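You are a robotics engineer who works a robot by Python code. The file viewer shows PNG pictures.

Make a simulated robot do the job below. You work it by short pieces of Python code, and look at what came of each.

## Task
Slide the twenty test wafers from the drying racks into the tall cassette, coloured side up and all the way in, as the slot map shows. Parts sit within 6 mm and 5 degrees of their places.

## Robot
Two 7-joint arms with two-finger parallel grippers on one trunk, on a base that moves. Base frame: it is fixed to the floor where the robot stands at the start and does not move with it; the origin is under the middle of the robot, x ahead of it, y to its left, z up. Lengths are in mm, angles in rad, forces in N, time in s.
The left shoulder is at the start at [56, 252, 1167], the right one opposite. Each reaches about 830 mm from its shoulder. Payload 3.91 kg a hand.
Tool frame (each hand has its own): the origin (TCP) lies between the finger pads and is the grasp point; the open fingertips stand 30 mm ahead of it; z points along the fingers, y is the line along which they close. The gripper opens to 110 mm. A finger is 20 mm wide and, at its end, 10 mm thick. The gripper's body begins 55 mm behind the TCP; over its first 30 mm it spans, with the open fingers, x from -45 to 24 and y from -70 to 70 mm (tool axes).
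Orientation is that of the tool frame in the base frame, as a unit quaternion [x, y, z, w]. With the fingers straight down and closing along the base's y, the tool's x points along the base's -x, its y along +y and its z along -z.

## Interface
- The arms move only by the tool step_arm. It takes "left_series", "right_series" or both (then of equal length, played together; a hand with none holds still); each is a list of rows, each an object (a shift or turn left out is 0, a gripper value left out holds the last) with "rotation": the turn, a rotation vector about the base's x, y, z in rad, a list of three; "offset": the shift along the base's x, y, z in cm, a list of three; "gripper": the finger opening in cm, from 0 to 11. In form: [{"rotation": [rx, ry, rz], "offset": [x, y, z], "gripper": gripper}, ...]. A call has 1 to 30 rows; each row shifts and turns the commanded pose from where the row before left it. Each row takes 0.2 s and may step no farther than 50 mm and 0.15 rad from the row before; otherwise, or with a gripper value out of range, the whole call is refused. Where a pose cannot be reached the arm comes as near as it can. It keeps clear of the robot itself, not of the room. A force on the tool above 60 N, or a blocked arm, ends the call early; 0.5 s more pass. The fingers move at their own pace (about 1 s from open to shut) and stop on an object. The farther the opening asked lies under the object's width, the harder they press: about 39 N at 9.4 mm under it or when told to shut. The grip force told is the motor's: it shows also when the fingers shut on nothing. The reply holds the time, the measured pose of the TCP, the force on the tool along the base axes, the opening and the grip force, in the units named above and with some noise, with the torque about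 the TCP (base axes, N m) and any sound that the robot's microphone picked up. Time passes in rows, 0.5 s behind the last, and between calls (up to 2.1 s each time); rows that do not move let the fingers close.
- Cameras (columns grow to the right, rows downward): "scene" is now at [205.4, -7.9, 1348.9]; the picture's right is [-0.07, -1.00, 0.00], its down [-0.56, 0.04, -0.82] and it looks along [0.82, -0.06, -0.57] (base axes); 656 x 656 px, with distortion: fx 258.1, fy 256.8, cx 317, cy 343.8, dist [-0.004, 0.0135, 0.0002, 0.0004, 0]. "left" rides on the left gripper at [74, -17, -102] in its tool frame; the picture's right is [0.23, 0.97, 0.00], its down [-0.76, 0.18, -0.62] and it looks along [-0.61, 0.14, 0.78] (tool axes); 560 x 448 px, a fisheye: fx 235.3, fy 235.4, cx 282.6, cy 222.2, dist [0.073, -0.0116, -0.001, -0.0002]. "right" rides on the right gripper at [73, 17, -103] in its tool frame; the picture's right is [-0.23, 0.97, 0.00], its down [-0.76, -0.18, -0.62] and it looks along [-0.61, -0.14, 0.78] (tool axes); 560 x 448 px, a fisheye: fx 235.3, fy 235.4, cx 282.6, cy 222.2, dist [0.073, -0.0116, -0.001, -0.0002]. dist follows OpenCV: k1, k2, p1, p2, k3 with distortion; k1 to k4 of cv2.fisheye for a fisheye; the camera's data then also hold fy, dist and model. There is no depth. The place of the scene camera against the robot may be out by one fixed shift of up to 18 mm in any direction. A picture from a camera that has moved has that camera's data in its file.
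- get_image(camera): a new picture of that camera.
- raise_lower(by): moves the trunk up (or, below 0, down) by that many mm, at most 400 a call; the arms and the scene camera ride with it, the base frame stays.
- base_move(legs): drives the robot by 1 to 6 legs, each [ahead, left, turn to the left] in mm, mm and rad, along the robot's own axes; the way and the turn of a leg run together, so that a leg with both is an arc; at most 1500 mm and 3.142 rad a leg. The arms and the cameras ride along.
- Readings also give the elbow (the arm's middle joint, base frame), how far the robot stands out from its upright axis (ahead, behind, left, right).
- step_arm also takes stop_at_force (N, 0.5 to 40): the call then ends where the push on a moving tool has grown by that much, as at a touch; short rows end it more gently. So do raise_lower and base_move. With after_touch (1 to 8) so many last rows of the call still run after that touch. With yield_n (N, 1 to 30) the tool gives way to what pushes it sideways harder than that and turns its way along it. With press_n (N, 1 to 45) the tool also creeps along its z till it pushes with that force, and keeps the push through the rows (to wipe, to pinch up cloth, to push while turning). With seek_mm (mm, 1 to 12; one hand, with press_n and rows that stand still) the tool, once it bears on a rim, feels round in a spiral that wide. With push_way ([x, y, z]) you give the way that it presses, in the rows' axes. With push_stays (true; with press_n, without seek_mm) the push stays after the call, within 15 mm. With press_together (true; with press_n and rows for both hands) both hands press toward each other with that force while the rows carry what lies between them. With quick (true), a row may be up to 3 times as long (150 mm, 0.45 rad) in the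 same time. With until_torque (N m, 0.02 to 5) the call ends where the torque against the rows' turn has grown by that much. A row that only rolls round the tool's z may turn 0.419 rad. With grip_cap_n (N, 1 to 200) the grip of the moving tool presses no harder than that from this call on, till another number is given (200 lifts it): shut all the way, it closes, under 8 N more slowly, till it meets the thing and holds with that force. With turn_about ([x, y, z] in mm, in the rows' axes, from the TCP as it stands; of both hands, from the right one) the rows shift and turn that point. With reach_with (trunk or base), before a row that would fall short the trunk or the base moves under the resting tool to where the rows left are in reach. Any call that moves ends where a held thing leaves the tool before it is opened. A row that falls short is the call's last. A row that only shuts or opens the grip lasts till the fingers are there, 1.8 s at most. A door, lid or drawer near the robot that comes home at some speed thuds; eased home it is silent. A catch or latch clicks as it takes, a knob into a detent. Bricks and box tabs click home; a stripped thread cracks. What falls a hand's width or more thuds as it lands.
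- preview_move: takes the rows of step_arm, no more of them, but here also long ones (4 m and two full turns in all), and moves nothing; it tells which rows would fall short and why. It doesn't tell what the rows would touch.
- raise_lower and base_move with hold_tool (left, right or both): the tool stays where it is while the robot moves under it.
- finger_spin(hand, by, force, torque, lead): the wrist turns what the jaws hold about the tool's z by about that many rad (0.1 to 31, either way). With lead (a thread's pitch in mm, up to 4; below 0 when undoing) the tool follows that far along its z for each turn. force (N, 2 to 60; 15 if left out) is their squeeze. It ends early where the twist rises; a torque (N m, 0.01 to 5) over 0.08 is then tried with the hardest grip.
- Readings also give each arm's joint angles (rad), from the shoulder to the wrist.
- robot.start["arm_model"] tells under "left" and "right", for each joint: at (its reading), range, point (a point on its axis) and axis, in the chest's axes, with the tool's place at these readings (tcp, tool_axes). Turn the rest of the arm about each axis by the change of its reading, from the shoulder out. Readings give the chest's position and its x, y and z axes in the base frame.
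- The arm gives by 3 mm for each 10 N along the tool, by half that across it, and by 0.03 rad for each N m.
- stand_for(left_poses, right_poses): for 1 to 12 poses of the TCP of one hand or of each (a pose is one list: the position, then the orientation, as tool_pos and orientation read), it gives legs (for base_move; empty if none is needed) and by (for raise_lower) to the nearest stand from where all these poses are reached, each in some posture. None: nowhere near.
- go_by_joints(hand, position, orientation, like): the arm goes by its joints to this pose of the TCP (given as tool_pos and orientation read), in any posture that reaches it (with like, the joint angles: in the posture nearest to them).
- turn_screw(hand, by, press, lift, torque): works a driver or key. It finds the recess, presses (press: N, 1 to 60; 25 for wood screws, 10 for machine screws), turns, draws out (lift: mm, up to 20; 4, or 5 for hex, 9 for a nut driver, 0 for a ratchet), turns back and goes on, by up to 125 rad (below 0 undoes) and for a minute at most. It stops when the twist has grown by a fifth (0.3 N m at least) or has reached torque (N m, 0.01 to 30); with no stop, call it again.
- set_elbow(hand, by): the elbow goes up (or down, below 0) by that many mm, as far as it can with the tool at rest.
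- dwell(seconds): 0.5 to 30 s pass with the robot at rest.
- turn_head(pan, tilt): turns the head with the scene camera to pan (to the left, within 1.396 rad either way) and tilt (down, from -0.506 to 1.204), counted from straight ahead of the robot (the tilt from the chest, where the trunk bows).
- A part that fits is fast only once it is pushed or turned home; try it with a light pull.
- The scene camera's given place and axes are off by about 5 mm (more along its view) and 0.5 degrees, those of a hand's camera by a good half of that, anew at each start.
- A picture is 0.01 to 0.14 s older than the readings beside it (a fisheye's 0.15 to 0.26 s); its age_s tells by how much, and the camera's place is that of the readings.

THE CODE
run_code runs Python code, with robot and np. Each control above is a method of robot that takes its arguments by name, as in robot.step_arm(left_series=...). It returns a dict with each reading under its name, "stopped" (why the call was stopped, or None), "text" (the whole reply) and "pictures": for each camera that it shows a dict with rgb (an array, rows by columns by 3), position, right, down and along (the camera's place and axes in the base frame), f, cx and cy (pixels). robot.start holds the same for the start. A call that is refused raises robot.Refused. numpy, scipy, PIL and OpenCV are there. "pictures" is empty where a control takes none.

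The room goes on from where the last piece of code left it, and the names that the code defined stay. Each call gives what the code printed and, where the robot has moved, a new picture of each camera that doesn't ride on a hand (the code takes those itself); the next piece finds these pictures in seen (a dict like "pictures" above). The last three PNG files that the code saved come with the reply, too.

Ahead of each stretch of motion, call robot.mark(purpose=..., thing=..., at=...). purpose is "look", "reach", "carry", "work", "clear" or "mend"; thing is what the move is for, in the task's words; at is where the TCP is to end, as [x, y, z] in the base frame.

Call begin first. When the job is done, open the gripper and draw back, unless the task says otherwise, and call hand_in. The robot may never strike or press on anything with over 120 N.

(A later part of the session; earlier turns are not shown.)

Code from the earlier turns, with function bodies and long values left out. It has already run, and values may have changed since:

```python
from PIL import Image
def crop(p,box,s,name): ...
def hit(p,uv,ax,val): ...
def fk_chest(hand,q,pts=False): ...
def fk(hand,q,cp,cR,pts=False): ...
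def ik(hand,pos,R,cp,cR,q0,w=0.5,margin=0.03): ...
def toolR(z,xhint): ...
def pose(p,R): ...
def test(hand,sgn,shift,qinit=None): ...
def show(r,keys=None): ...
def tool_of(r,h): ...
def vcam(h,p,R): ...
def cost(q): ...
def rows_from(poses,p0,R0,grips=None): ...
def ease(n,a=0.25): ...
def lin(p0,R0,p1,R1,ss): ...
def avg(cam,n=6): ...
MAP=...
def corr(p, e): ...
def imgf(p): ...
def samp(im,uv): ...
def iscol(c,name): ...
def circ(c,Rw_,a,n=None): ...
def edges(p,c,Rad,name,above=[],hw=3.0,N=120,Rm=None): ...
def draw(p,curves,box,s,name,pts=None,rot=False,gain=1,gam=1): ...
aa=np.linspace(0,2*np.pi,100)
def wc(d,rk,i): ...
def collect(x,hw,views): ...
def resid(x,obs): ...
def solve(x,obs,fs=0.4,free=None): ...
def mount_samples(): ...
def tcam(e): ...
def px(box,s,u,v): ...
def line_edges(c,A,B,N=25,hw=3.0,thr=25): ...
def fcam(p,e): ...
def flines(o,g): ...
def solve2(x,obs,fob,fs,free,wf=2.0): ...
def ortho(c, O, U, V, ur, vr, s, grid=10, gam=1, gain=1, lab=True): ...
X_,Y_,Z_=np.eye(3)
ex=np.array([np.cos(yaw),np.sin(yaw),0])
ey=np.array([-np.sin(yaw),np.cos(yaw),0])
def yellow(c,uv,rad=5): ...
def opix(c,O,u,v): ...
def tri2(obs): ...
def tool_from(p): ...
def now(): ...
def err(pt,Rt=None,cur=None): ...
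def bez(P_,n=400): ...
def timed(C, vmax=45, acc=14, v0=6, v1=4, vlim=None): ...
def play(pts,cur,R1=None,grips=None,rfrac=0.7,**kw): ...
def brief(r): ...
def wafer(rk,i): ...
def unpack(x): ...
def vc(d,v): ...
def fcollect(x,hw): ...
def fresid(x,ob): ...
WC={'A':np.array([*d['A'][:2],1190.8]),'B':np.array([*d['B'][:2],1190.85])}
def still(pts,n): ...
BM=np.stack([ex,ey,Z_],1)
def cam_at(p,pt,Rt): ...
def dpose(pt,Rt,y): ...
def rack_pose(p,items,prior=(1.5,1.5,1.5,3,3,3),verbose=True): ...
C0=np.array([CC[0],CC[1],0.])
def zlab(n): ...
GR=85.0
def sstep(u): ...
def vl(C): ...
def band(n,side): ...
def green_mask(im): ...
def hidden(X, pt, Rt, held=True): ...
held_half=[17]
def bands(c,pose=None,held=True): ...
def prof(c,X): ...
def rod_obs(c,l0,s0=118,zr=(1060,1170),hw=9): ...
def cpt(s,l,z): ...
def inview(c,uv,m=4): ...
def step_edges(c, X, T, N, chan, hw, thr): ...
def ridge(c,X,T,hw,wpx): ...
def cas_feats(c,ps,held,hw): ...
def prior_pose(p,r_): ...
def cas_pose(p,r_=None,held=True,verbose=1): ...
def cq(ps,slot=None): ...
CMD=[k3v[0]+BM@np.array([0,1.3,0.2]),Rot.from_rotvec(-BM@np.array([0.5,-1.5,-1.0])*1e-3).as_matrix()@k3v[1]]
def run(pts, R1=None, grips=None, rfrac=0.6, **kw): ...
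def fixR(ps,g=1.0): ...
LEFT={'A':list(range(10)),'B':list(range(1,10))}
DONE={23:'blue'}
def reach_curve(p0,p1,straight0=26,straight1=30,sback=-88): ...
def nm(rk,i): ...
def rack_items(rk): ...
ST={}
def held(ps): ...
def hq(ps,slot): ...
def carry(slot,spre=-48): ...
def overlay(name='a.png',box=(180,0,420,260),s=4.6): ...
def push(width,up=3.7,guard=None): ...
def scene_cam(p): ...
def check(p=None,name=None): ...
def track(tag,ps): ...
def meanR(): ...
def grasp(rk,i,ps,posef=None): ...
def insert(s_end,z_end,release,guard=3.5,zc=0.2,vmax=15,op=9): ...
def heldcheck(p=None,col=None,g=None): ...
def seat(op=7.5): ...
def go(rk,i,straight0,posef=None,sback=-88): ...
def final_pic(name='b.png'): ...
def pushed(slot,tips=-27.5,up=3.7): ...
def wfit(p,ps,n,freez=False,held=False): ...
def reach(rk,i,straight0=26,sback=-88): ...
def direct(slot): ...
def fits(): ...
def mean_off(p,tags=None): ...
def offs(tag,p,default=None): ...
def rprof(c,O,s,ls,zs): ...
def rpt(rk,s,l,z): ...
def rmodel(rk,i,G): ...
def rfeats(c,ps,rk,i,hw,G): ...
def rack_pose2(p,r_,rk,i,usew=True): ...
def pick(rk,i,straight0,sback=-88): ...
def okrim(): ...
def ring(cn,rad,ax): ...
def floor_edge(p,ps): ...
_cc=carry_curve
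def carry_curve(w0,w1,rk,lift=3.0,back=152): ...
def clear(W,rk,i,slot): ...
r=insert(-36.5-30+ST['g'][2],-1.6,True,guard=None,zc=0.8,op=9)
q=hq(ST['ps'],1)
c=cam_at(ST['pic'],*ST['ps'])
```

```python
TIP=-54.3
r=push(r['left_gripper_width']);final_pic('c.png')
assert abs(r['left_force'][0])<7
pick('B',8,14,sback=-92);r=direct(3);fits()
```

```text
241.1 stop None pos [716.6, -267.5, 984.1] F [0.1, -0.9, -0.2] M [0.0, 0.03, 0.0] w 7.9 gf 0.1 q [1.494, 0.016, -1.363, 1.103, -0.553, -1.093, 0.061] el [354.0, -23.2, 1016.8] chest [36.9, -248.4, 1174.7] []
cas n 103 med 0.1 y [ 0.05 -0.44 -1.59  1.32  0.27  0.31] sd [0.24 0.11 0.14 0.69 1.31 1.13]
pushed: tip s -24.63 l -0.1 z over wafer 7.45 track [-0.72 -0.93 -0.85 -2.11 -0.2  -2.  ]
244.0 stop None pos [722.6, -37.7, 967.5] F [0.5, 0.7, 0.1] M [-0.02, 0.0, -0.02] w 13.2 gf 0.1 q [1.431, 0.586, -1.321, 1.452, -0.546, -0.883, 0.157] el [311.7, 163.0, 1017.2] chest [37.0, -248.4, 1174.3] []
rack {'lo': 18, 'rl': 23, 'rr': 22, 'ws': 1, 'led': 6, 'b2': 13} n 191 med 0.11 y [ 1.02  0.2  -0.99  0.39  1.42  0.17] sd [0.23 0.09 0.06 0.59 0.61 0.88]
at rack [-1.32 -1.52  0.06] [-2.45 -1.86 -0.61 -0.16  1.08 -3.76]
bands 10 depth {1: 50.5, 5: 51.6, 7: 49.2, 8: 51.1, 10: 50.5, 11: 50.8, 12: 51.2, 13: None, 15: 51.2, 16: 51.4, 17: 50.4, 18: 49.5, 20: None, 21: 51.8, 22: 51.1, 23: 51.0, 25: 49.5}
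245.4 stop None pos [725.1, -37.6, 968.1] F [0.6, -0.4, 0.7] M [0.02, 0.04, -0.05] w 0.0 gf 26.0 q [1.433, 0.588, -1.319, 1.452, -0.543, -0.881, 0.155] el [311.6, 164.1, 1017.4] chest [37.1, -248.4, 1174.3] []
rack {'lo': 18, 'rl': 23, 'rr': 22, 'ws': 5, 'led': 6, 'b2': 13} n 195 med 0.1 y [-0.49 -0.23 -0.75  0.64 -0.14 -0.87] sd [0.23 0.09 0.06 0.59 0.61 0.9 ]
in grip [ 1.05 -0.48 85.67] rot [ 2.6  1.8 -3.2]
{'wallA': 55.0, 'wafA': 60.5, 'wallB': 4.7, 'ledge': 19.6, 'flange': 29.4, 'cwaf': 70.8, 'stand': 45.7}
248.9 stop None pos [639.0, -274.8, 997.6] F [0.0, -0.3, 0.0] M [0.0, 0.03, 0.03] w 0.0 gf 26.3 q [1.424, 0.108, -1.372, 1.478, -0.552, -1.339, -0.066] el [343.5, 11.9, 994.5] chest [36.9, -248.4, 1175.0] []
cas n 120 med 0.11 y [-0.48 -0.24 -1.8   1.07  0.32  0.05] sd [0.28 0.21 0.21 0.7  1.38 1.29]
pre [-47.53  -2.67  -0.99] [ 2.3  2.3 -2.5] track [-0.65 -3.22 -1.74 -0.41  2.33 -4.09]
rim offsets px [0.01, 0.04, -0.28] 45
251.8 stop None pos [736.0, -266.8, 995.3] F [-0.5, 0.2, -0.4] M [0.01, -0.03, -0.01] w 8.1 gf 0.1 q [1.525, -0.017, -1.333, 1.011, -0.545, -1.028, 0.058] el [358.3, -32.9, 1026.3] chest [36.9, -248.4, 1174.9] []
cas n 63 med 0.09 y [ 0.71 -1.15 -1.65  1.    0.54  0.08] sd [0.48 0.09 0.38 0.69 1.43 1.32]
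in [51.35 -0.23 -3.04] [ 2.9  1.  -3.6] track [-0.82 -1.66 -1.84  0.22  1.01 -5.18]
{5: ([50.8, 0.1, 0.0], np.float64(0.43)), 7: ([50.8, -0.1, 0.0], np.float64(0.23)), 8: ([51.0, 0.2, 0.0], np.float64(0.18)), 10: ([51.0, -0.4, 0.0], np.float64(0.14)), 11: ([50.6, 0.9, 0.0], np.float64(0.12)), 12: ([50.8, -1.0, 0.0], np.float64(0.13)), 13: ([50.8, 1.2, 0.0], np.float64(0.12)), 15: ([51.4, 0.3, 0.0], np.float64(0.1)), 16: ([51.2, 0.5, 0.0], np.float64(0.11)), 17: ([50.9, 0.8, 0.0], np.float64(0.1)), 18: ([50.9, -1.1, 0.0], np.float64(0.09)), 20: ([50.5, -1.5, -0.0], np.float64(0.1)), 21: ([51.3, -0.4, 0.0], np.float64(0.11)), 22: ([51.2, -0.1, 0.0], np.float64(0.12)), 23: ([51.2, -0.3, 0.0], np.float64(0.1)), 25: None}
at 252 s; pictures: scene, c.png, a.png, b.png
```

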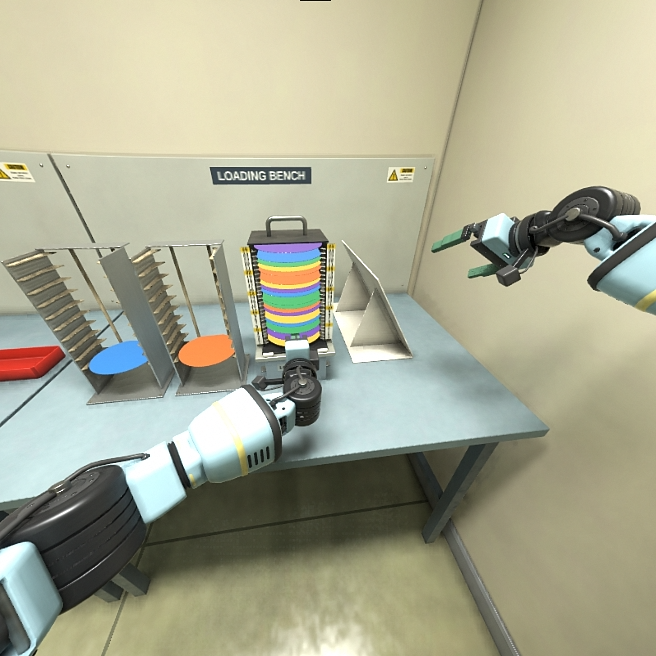

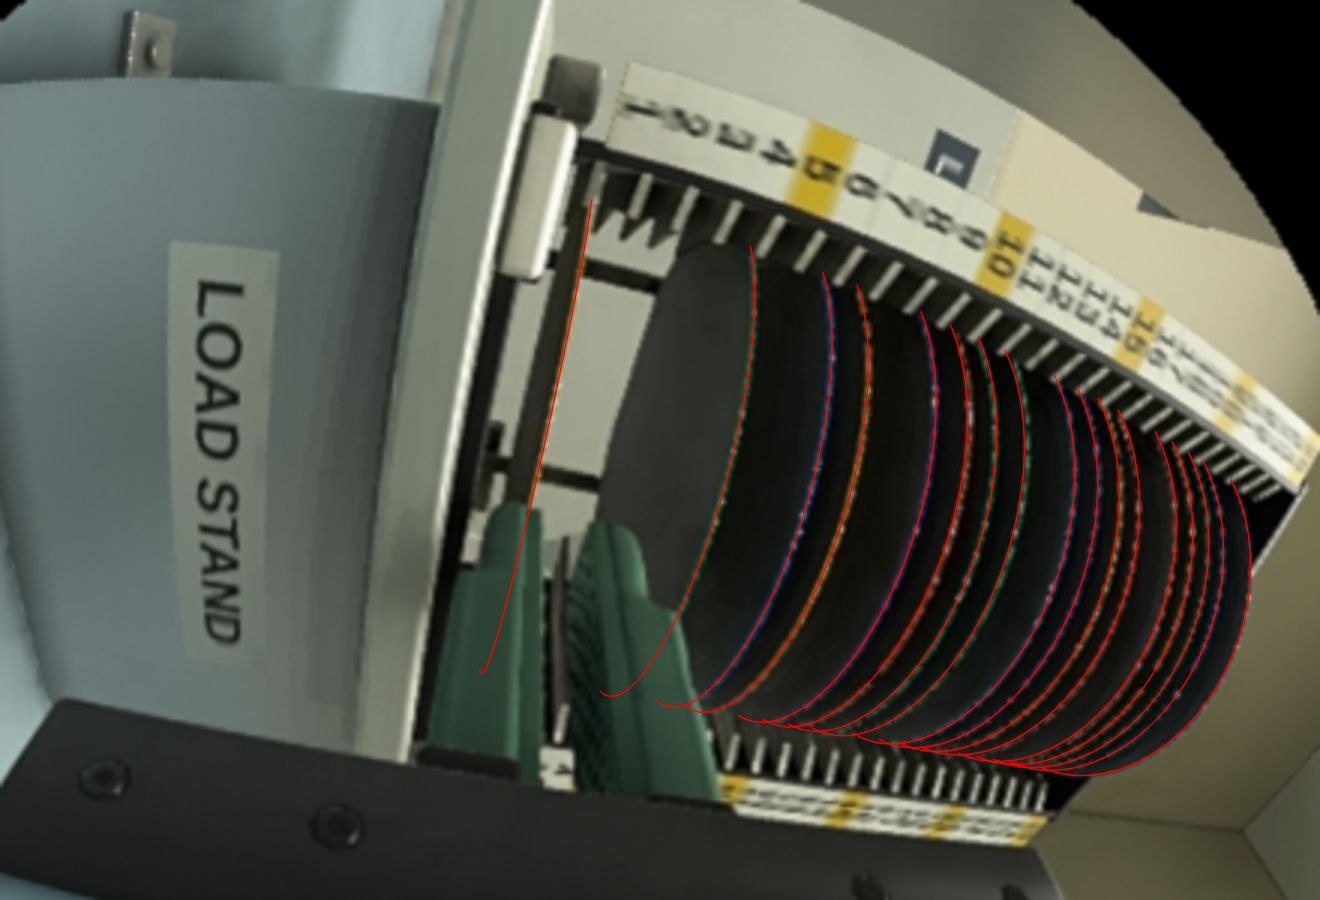

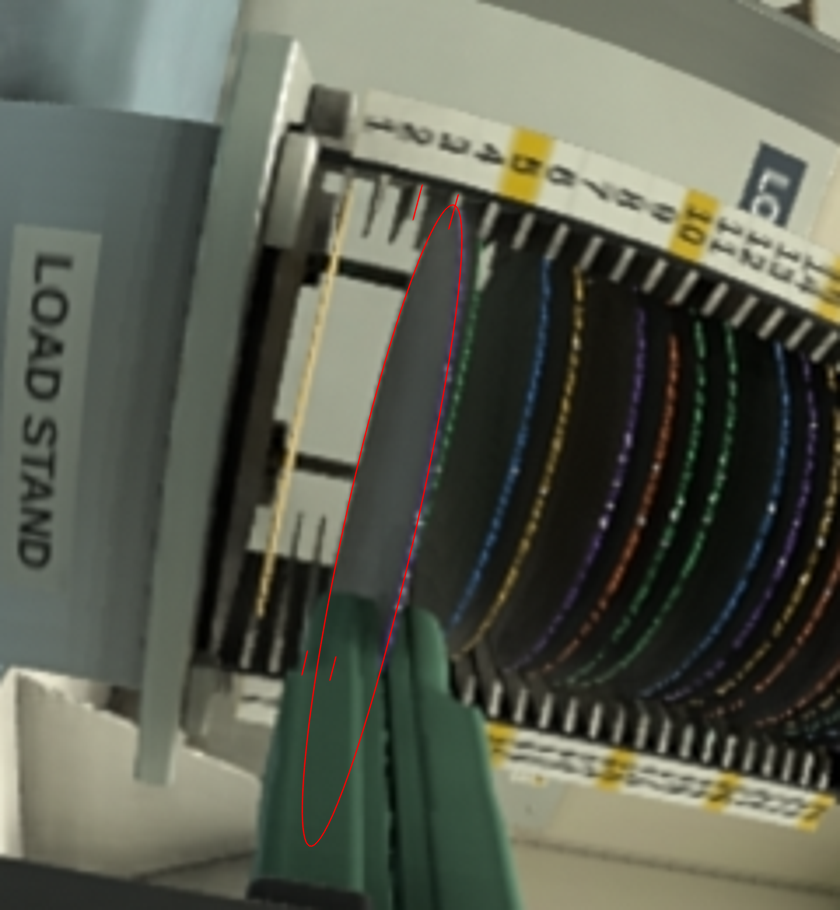

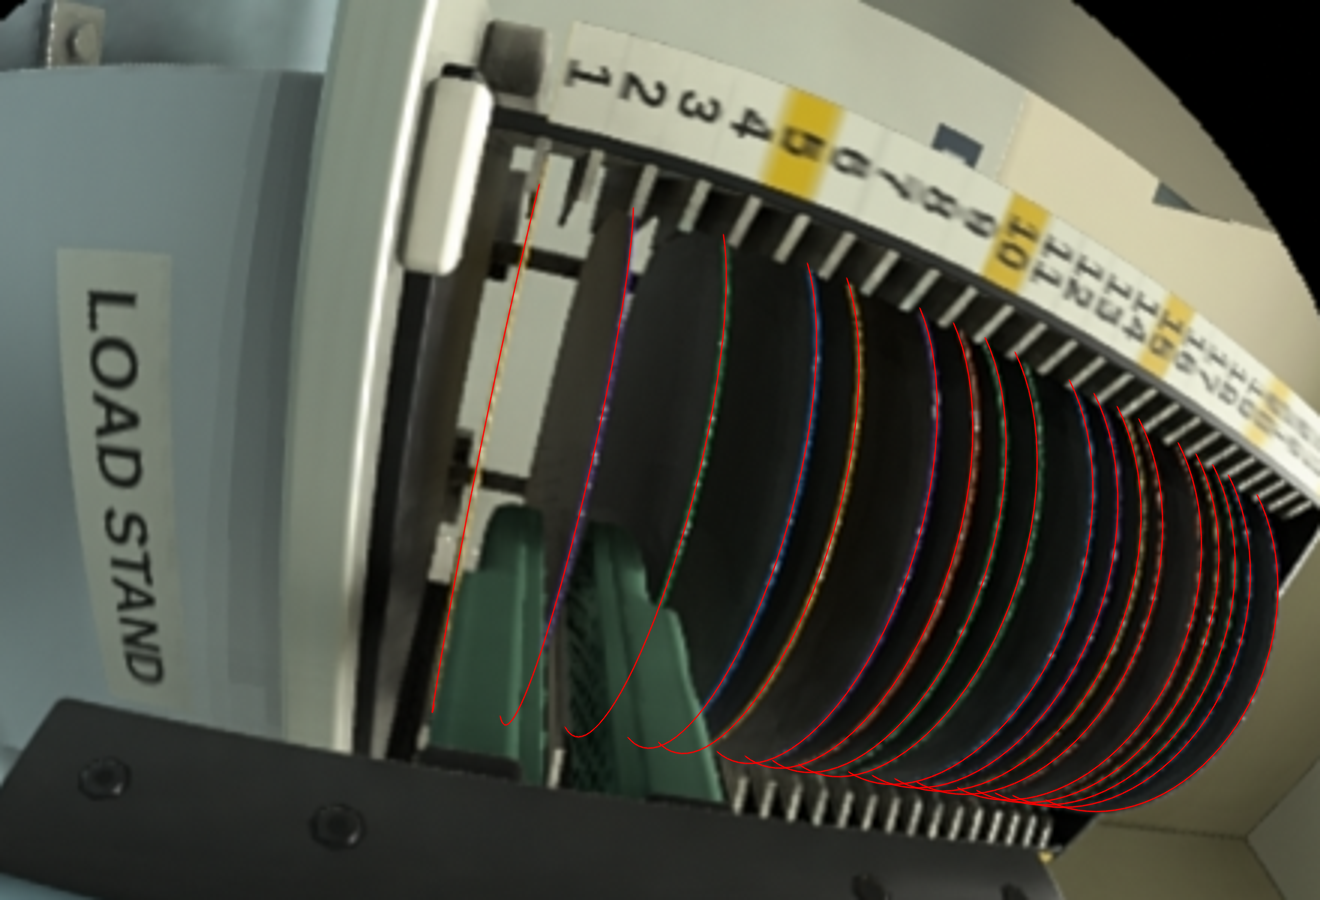

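```python
pick('A',9,26,sback=-92)
draw(cam_at(ST['pic'],*ST['ps']),[circ(wafer('A',9),75,aa)],(100,0,560,300),2.6,'c.png')
r=pushed(2,tips=-28);fits()
```

```text
255.7 stop None pos [715.1, 173.3, 938.8] F [0.3, 0.3, 0.4] M [0.0, 0.04, 0.02] w 12.8 gf 0.2 q [1.328, 0.902, -1.234, 1.299, -0.888, -0.508, 0.618] el [244.9, 246.0, 1037.5] chest [37.1, -249.3, 1176.1] []
rack {'lo': 18, 'rl': 24, 'rr': 17, 'ws': 1, 'led': 6, 'b2': 13} n 79 med 0.09 y [ 0.2   0.16 -1.24  1.2   0.64 -0.19] sd [0.37 0.09 0.25 0.99 1.27 1.05]
at rack [-0.81 -0.36 -1.9 ] [-1.8  -0.74 -2.6   2.52  1.79  1.98]
bands 10 depth {1: 50.6, 3: 51.0, 5: 51.3, 7: 49.3, 8: 51.2, 10: 50.6, 11: 50.7, 12: 51.4, 13: None, 15: 51.3, 16: 51.7, 17: 50.6, 18: 49.7, 20: None, 21: 51.4, 22: 51.2, 23: 50.8, 25: 49.4}
256.8 stop None pos [716.2, 172.9, 942.1] F [0.8, -0.3, -0.2] M [0.03, 0.02, 0.03] w 0.0 gf 29.6 q [1.332, 0.906, -1.234, 1.304, -0.878, -0.506, 0.609] el [243.4, 248.5, 1034.6] chest [37.2, -249.3, 1176.0] []
rack {'lo': 18, 'rl': 25, 'rr': 20, 'ws': 3, 'led': 6, 'b2': 13} n 85 med 0.09 y [-0.46  0.65 -1.96  1.46  0.14 -0.47] sd [0.36 0.09 0.25 0.99 1.26 1.05]
in grip [-0.6  -1.15 84.79] rot [3.4 2.3 5.8]
{'wallA': 4.5, 'ledge': 26.9, 'wallB': 36.6, 'wafB': 12.1, 'flange': 31.8, 'cwaf': 112.0, 'stand': 118.0}
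261.3 stop None pos [638.7, -270.5, 991.5] F [0.0, -0.3, -1.0] M [0.0, 0.04, -0.02] w 0.0 gf 29.0 q [1.389, 0.106, -1.346, 1.477, -0.585, -1.328, -0.079] el [336.9, 9.7, 985.0] chest [36.7, -248.6, 1175.3] []
cas n 117 med 0.12 y [-0.32 -0.69 -2.55  1.61  0.41 -0.12] sd [0.31 0.22 0.22 0.75 1.39 1.35]
pre [-49.39   0.04   0.4 ] [1.6 1.8 6. ] track [-2.47 -1.41 -0.51  0.23  2.32  2.97]
rim offsets px [-0.03, 0.17, 0.03] 45
264.0 stop None pos [714.4, -267.5, 988.1] F [-0.4, 0.5, 0.3] M [0.02, 0.0, 0.02] w 9.8 gf 0.1 q [1.477, 0.017, -1.318, 1.129, -0.567, -1.101, 0.017] el [349.9, -20.3, 1008.0] chest [37.3, -247.5, 1174.3] []
cas n 105 med 0.1 y [-0.15 -0.45 -1.47  1.51  0.77 -0.18] sd [0.24 0.11 0.14 0.69 1.31 1.17]
in [28.05  0.34 -1.19] [1.4 1.8 6.2] track [-0.29 -0.76  0.14  0.1   2.28  3.11]
266.3 stop None pos [715.1, -269.1, 994.2] F [-0.2, -0.1, 0.2] M [0.0, -0.01, 0.01] w 9.8 gf 0.1 q [1.485, 0.012, -1.319, 1.127, -0.555, -1.105, 0.014] el [350.7, -25.2, 1012.2] chest [36.8, -249.3, 1175.2] []
cas n 98 med 0.1 y [ 0.32 -0.4  -1.54  1.25  0.59  0.07] sd [0.25 0.11 0.15 0.67 1.36 1.3 ]
pushed: tip s -26.22 l -1.46 z over wafer 8.22 track [-2.54 -2.3  -0.58  0.21  2.66  3.67]
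{5: ([51.2, -0.1, -0.0], np.float64(0.51)), 7: ([51.0, -0.2, -0.0], np.float64(0.28)), 8: ([51.0, 0.1, 0.0], np.float64(0.22)), 10: ([51.0, -0.5, 0.0], np.float64(0.17)), 11: ([50.6, 0.8, 0.0], np.float64(0.15)), 12: ([50.8, -1.0, 0.0], np.float64(0.15)), 13: ([50.8, 1.2, 0.0], np.float64(0.14)), 15: ([51.5, 0.3, 0.0], np.float64(0.12)), 16: ([51.2, 0.6, 0.0], np.float64(0.13)), 17: ([50.9, 0.9, 0.0], np.float64(0.11)), 18: ([50.8, -1.0, 0.0], np.float64(0.11)), 20: ([50.4, -1.4, -0.0], np.float64(0.11)), 21: ([51.2, -0.4, 0.0], np.float64(0.11)), 22: ([51.3, -0.1, 0.0], np.float64(0.14)), 23: ([51.2, -0.2, 0.0], np.float64(0.11)), 25: None}
at 266 s; pictures: scene, c.png, a.png, b.png
```

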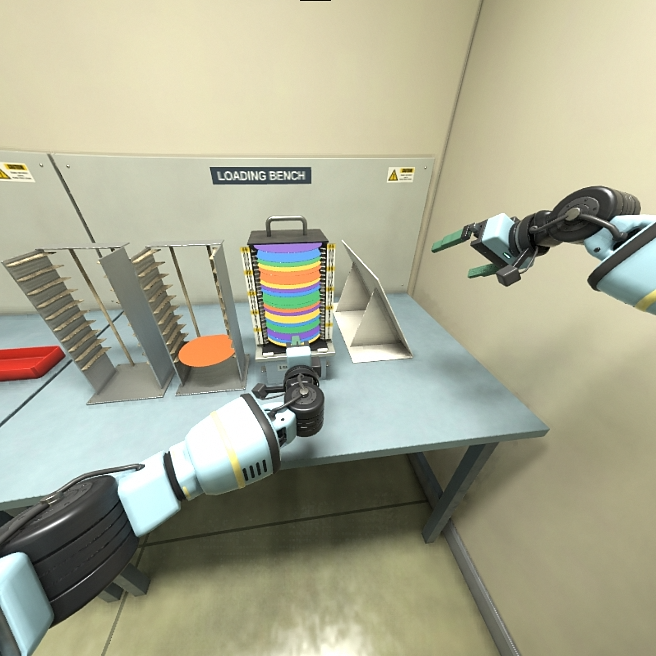

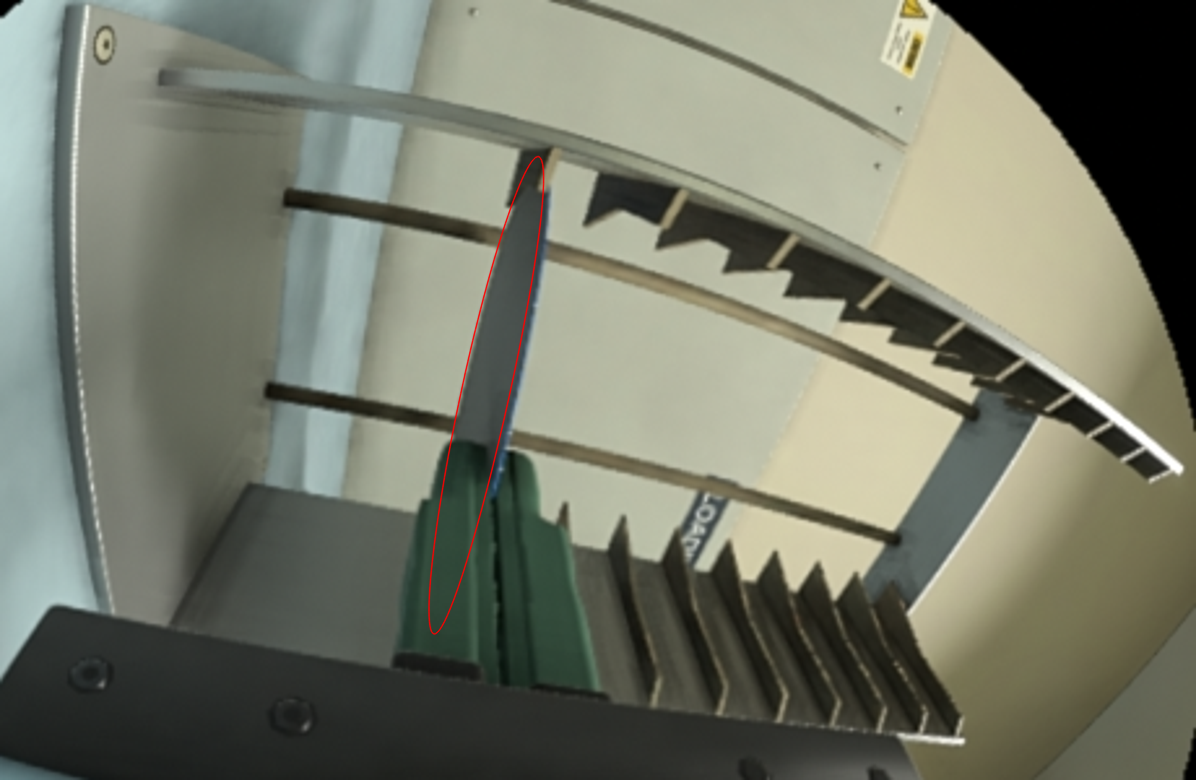

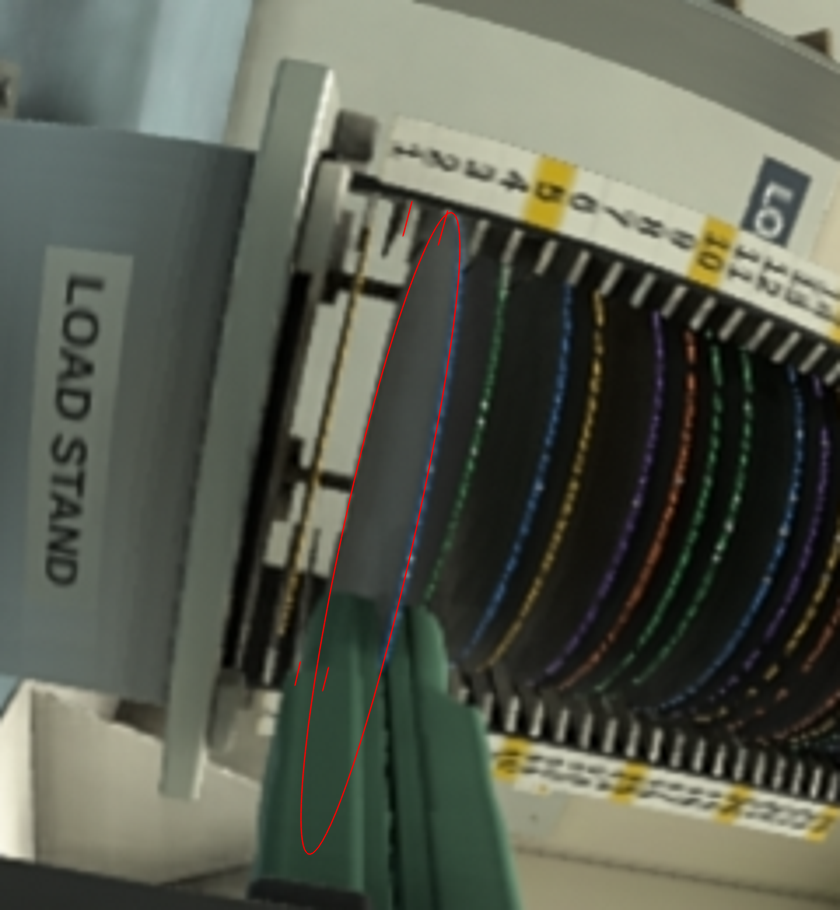

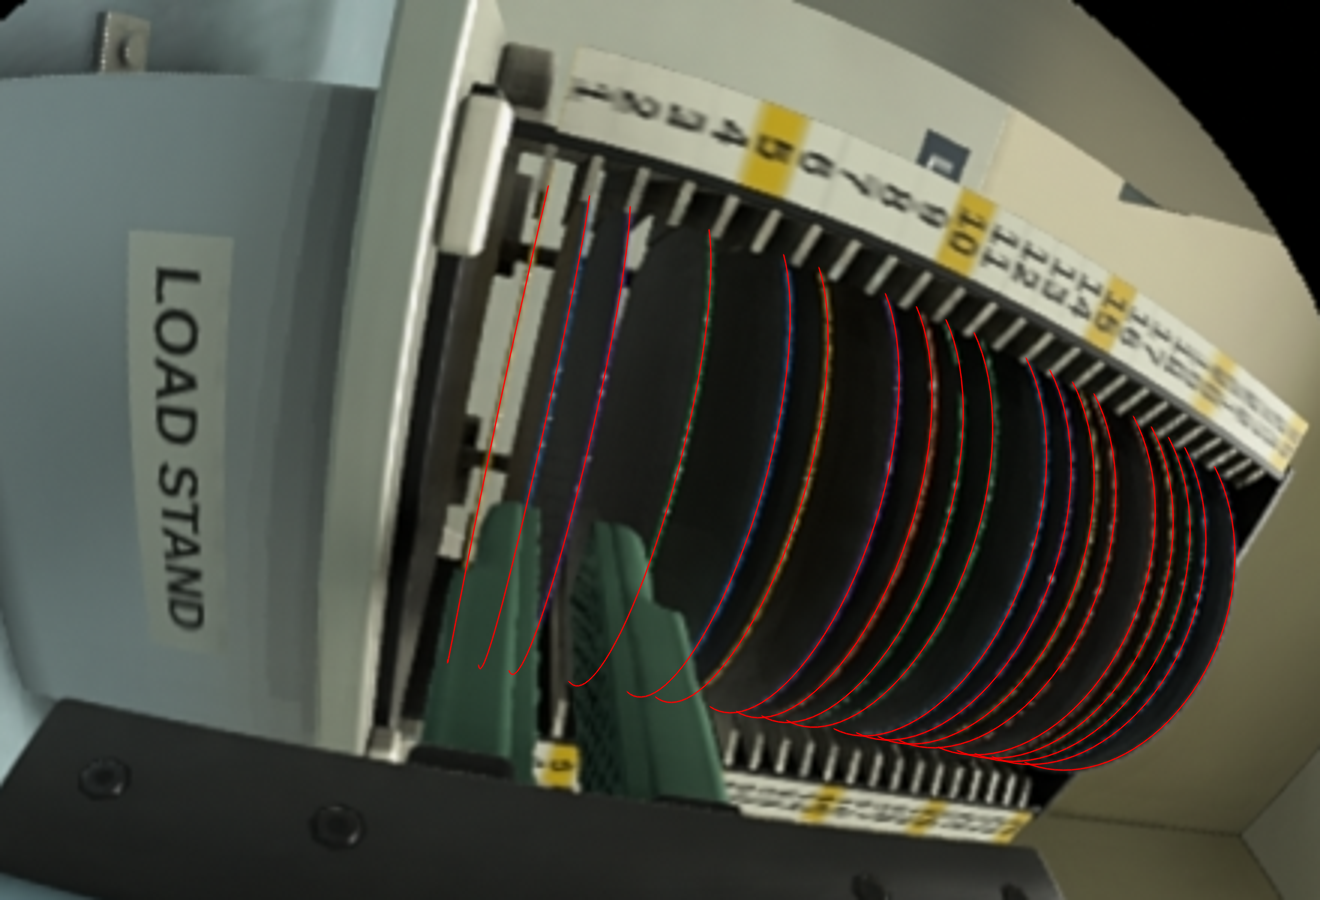

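```python
TIP=-54.0
pick('B',9,14,sback=-92)
r=pushed(6,tips=-28);fits()
```

```text
269.4 stop None pos [725.4, -36.7, 939.8] F [-0.1, 0.3, -0.4] M [-0.03, -0.03, 0.03] w 12.9 gf 0.1 q [1.388, 0.553, -1.314, 1.379, -0.634, -0.864, 0.225] el [309.1, 153.3, 1005.1] chest [37.2, -248.1, 1174.1] []
rack {'lo': 18, 'rl': 23, 'rr': 17, 'ws': 1, 'led': 6, 'b2': 13} n 78 med 0.08 y [-0.01 -0.18 -1.47  2.11 -0.18 -0.35] sd [0.37 0.09 0.25 1.   1.29 1.06]
at rack [ 0.75 -0.77 -0.68] [-0.54 -1.41 -1.41  1.18 -1.86  4.81]
bands 10 depth {1: 50.3, 2: 50.5, 3: 51.5, 5: 51.2, 7: 49.3, 8: 51.1, 10: 50.5, 11: 51.0, 12: 51.4, 13: None, 15: 51.3, 16: 51.6, 17: 50.7, 18: 49.8, 20: None, 21: 51.6, 22: 51.4, 23: 50.9, 25: 49.5}
270.6 stop None pos [725.9, -36.9, 940.0] F [-0.1, 0.3, 0.8] M [0.01, -0.01, -0.01] w 0.7 gf 0.1 q [1.388, 0.555, -1.314, 1.377, -0.635, -0.855, 0.229] el [309.1, 153.3, 1005.1] chest [37.2, -248.2, 1174.1] []
rack {'lo': 18, 'rl': 25, 'rr': 22, 'ws': 1, 'led': 6, 'b2': 13} n 85 med 0.07 y [-0.17 -0.69 -1.1   2.14  0.11 -0.54] sd [0.35 0.09 0.24 0.97 1.23 1.04]
in grip [ 0.73 -0.15 83.79] rot [ 1.  -4.6 -0.1]
{'wallA': 55.0, 'wafA': 60.5, 'wallB': 4.7, 'ledge': 17.5, 'flange': 29.4, 'cwaf': 36.4, 'stand': 24.0}
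274.3 stop None pos [641.7, -270.4, 1027.3] F [-0.2, 0.1, -1.1] M [0.0, 0.02, -0.02] w 0.8 gf 0.9 q [1.443, 0.112, -1.318, 1.522, -0.525, -1.349, -0.136] el [345.8, 9.7, 1003.7] chest [36.8, -249.3, 1174.2] []
cas n 140 med 0.1 y [-0.82 -1.04 -0.68  0.79  0.21  0.02] sd [0.22 0.19 0.2  0.62 1.28 1.17]
pre [-47.48  -0.42   1.01] [ 0.7 -3.5  0.6] track [-0.59 -1.38 -0.29  0.94 -1.73  0.03]
rim offsets px [-1.19, 0.04, -0.04] 45
276.8 stop None pos [712.6, -267.3, 1024.2] F [0.2, 0.0, 0.3] M [-0.02, -0.02, -0.01] w 9.9 gf 0.2 q [1.518, 0.038, -1.3, 1.206, -0.506, -1.134, -0.051] el [358.7, -14.9, 1023.1] chest [37.0, -249.3, 1173.7] []
cas n 120 med 0.11 y [ 0.39 -1.11 -1.71  1.19  0.45 -0.02] sd [0.17 0.09 0.11 0.56 1.13 1.02]
in [24.34  0.24 -2.79] [ 0.3 -3.4  0.4] track [-2.39 -0.82 -1.34  0.61 -1.63 -0.14]
279.3 stop None pos [716.5, -268.6, 1032.8] F [-2.0, 0.9, 0.2] M [0.03, -0.01, 0.09] w 9.9 gf 0.1 q [1.527, 0.031, -1.278, 1.194, -0.501, -1.122, -0.072] el [359.1, -18.1, 1025.0] chest [36.7, -249.2, 1173.7] []
cas n 108 med 0.09 y [-0.11 -0.43 -1.77  1.75  0.98 -0.5 ] sd [0.16 0.09 0.12 0.55 1.1  1.08]
pushed: tip s -24.87 l -0.43 z over wafer 8.49 track [-2.77 -1.3  -1.25  0.98 -2.44  0.71]
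{1: ([50.0, 0.8, -0.1], np.float64(0.52)), 2: ([48.6, 0.9, -0.3], np.float64(0.95)), 10: ([51.1, -0.5, -0.0], np.float64(0.37)), 11: ([50.7, 0.8, 0.0], np.float64(0.27)), 12: ([50.8, -1.0, 0.0], np.float64(0.21)), 13: ([51.0, 1.4, 0.0], np.float64(0.18)), 15: ([51.5, 0.3, 0.0], np.float64(0.14)), 16: ([51.2, 0.6, 0.0], np.float64(0.15)), 17: ([51.0, 0.8, 0.0], np.float64(0.12)), 18: ([50.9, -1.1, 0.0], np.float64(0.12)), 20: ([50.5, -1.3, -0.0], np.float64(0.12)), 21: ([51.2, -0.5, -0.0], np.float64(0.12)), 22: ([51.3, 0.0, 0.0], np.float64(0.13)), 23: ([51.3, -0.1, 0.0], np.float64(0.11)), 25: ([51.0, -0.0, 0.0], np.float64(0.88))}
at 279 s; pictures: scene, a.png, b.png
```

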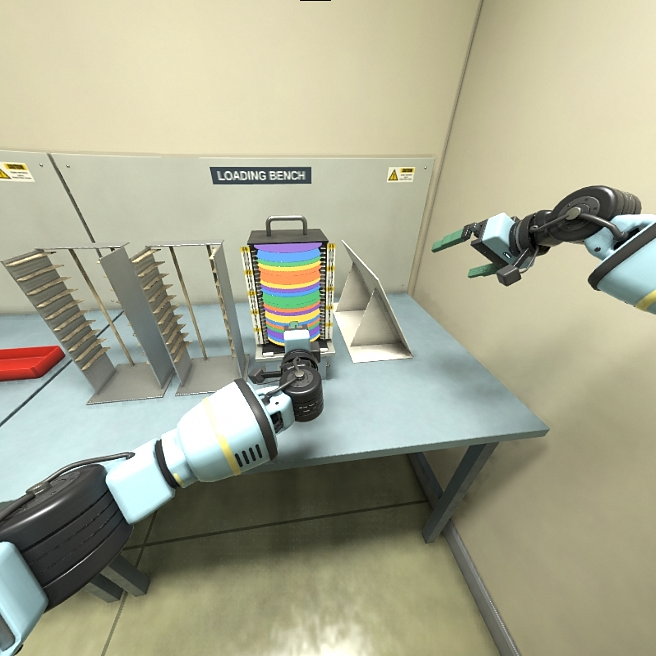

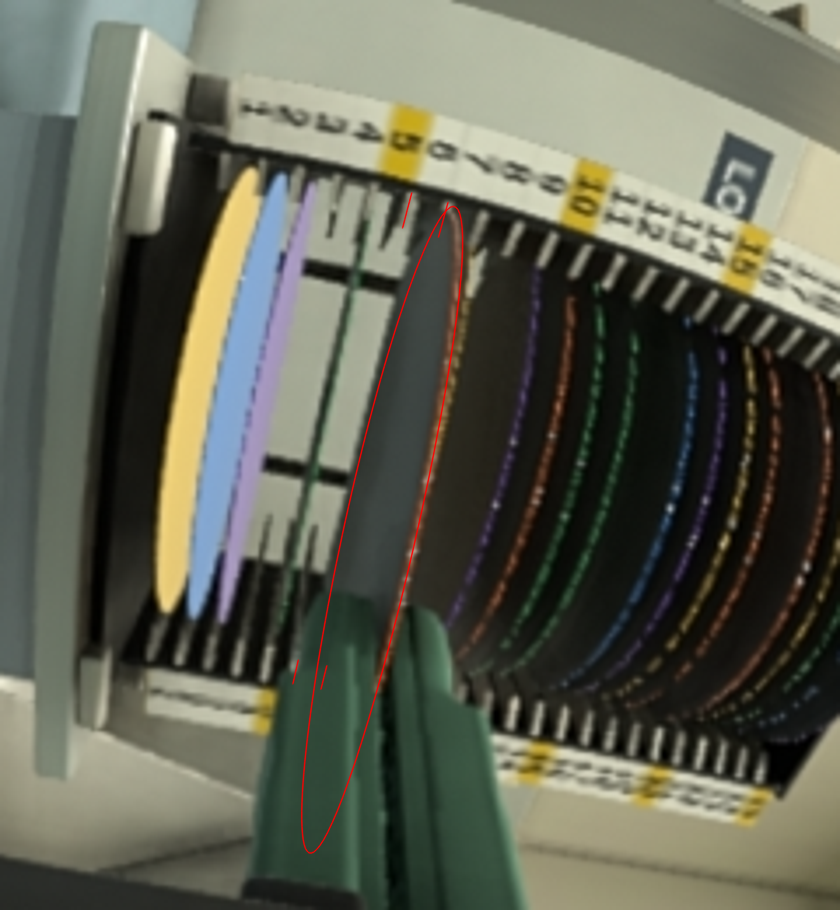

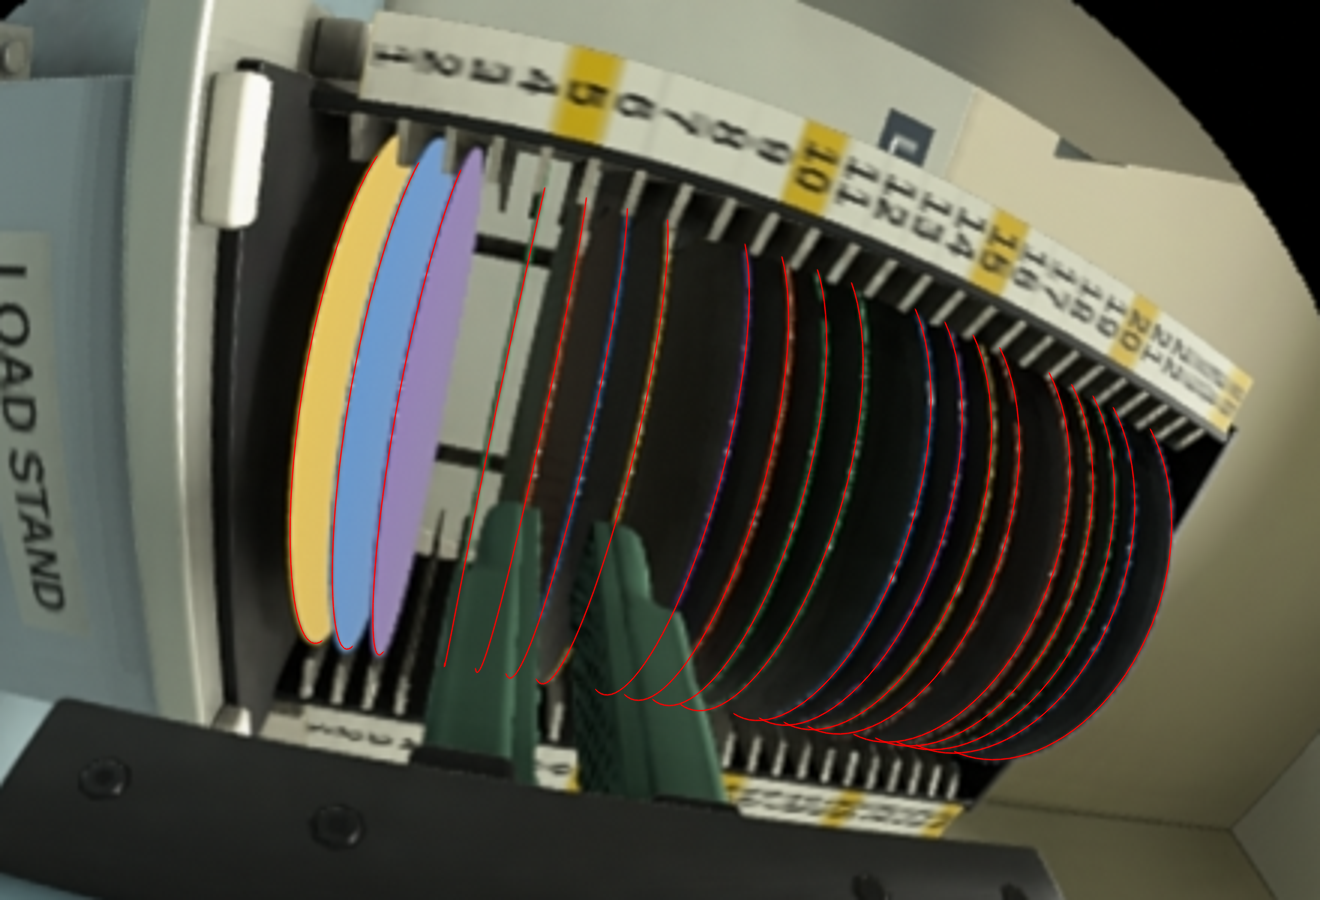

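```python
p0=CMD[0].copy();p1=cpt(-190,30,1050)
pts=still(timed(bez([p0,p0-ex*70,p1]),vmax=36,acc=12,v0=5,v1=4),2)
robot.mark(purpose='clear',thing='tall cassette',at=[float(v) for v in p1])
r=run(pts,grips=[None]*3+[110]*(len(pts)-3));brief(r)
held_half[0]=0
F1=avg('left',6);ps=cas_pose(F1,r,held=False);ST.update(pic=F1,ps=ps)
check(name='b.png')
print({n:wfit(F1,ps,n) for n in sorted(DONE) if abs(zlab(n)-ps[0][2]+13)>35})
c=cam_at(F1,*ps)
Image.fromarray(ortho(c,C0+ex*0,-ey,Z_,(-110,110),(945,1235),4.2,0,gam=0.7)).save('a.png')
print(DONE==MAP,len(DONE),LEFT,r['right_force'],r['right_gripper_width'])
```

```text
281.4 stop None pos [581.6, -242.0, 1050.4] F [-0.6, 0.2, 0.5] M [0.01, 0.0, 0.0] w 109.8 gf 0.0 q [1.41, 0.225, -1.314, 1.841, -0.51, -1.525, -0.236] el [339.5, 48.9, 993.5] chest [36.9, -249.3, 1174.0] []
cas n 174 med 0.11 y [-0.72 -1.59 -1.67  0.13  0.19 -0.51] sd [0.26 0.24 0.29 0.67 1.33 1.14]
bands 10 depth {1: None, 2: 50.3, 3: 51.6, 5: 51.1, 6: 50.0, 7: 50.6, 8: 51.8, 10: 50.5, 11: 50.7, 12: 51.2, 13: None, 15: 51.1, 16: 51.5, 17: 50.5, 18: 49.6, 20: None, 21: 52.0, 22: 51.2, 23: 51.1, 25: 49.4}
{1: ([49.3, 0.9, -0.0], np.float64(0.57)), 2: ([48.3, 0.5, -0.0], np.float64(0.67)), 3: None, 11: ([50.6, 1.5, 0.0], np.float64(0.74)), 12: ([50.6, -0.5, 0.0], np.float64(0.63)), 13: ([50.5, 1.3, 0.0], np.float64(0.53)), 15: ([51.3, 0.7, 0.0], np.float64(0.39)), 16: ([50.6, 1.0, 0.0], np.float64(0.37)), 17: ([50.4, 0.9, 0.0], np.float64(0.33)), 18: ([50.3, -1.3, -0.0], np.float64(0.3)), 20: ([50.7, -0.9, 0.0], np.float64(0.26)), 21: ([51.0, -0.1, 0.0], np.float64(0.26)), 22: ([50.9, 0.3, -0.0], np.float64(0.29)), 23: ([50.8, -0.0, 0.0], np.float64(0.26)), 25: ([51.7, 1.5, 0.0], np.float64(0.65))}
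True 20 {'A': [], 'B': []} [0.0, 1.2, 0.1] 110.1
at 281 s; pictures: scene, b.png, a.png
```

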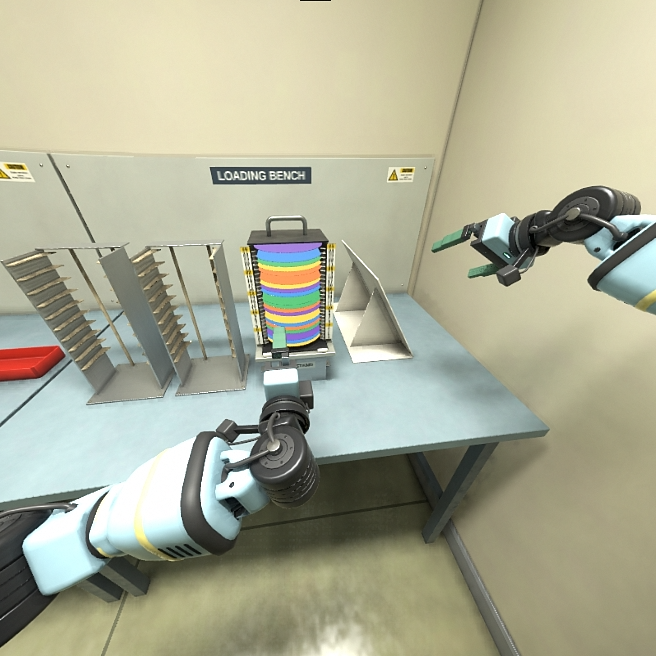

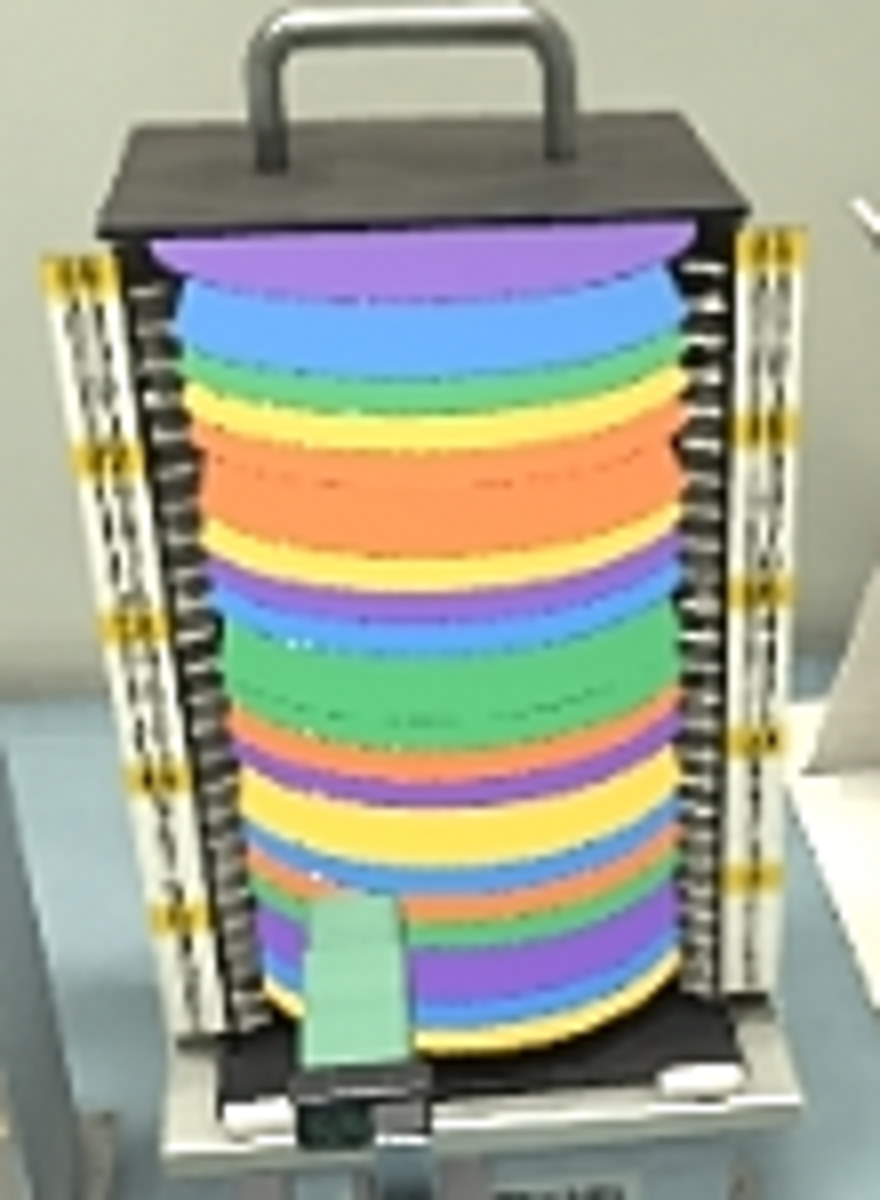

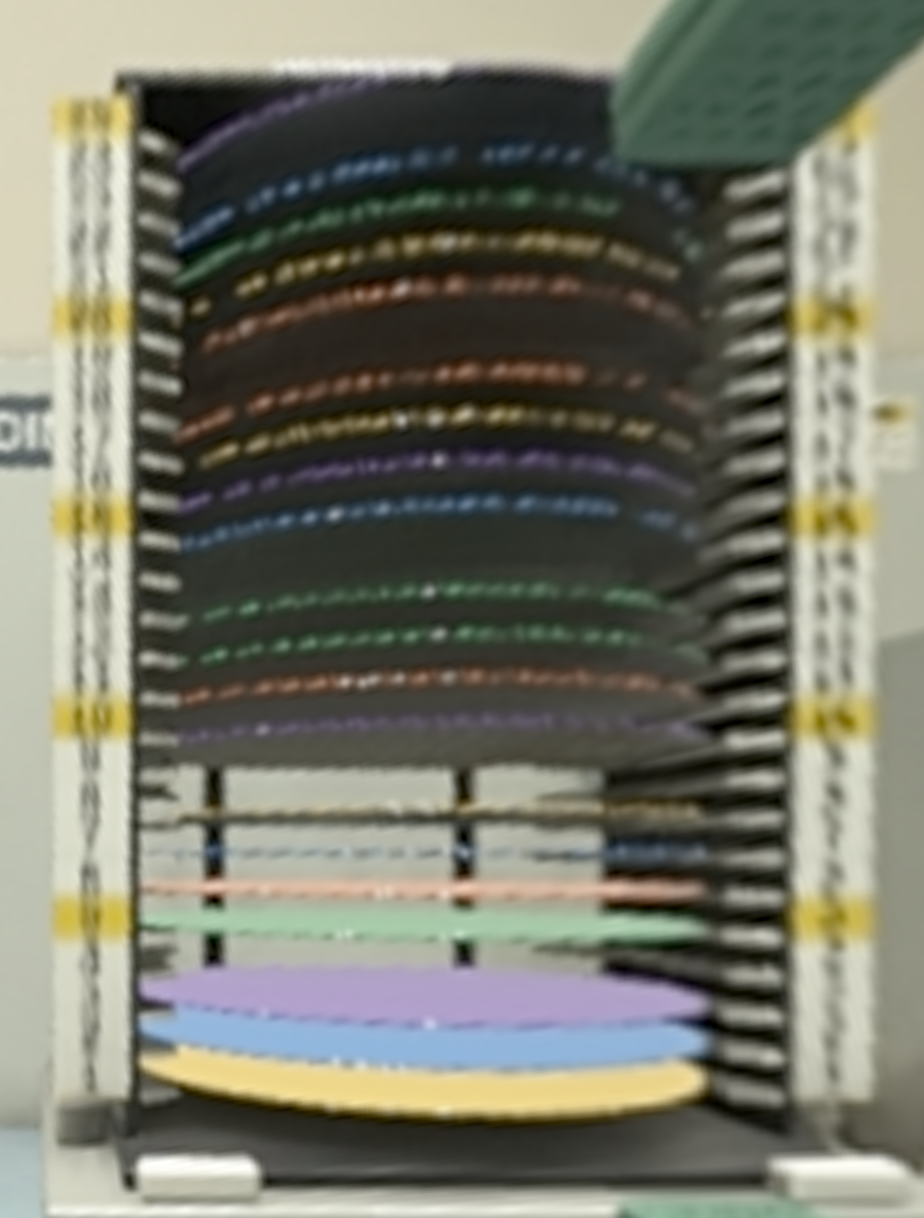

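Request:
hand_in()

```text
Handed in.
```

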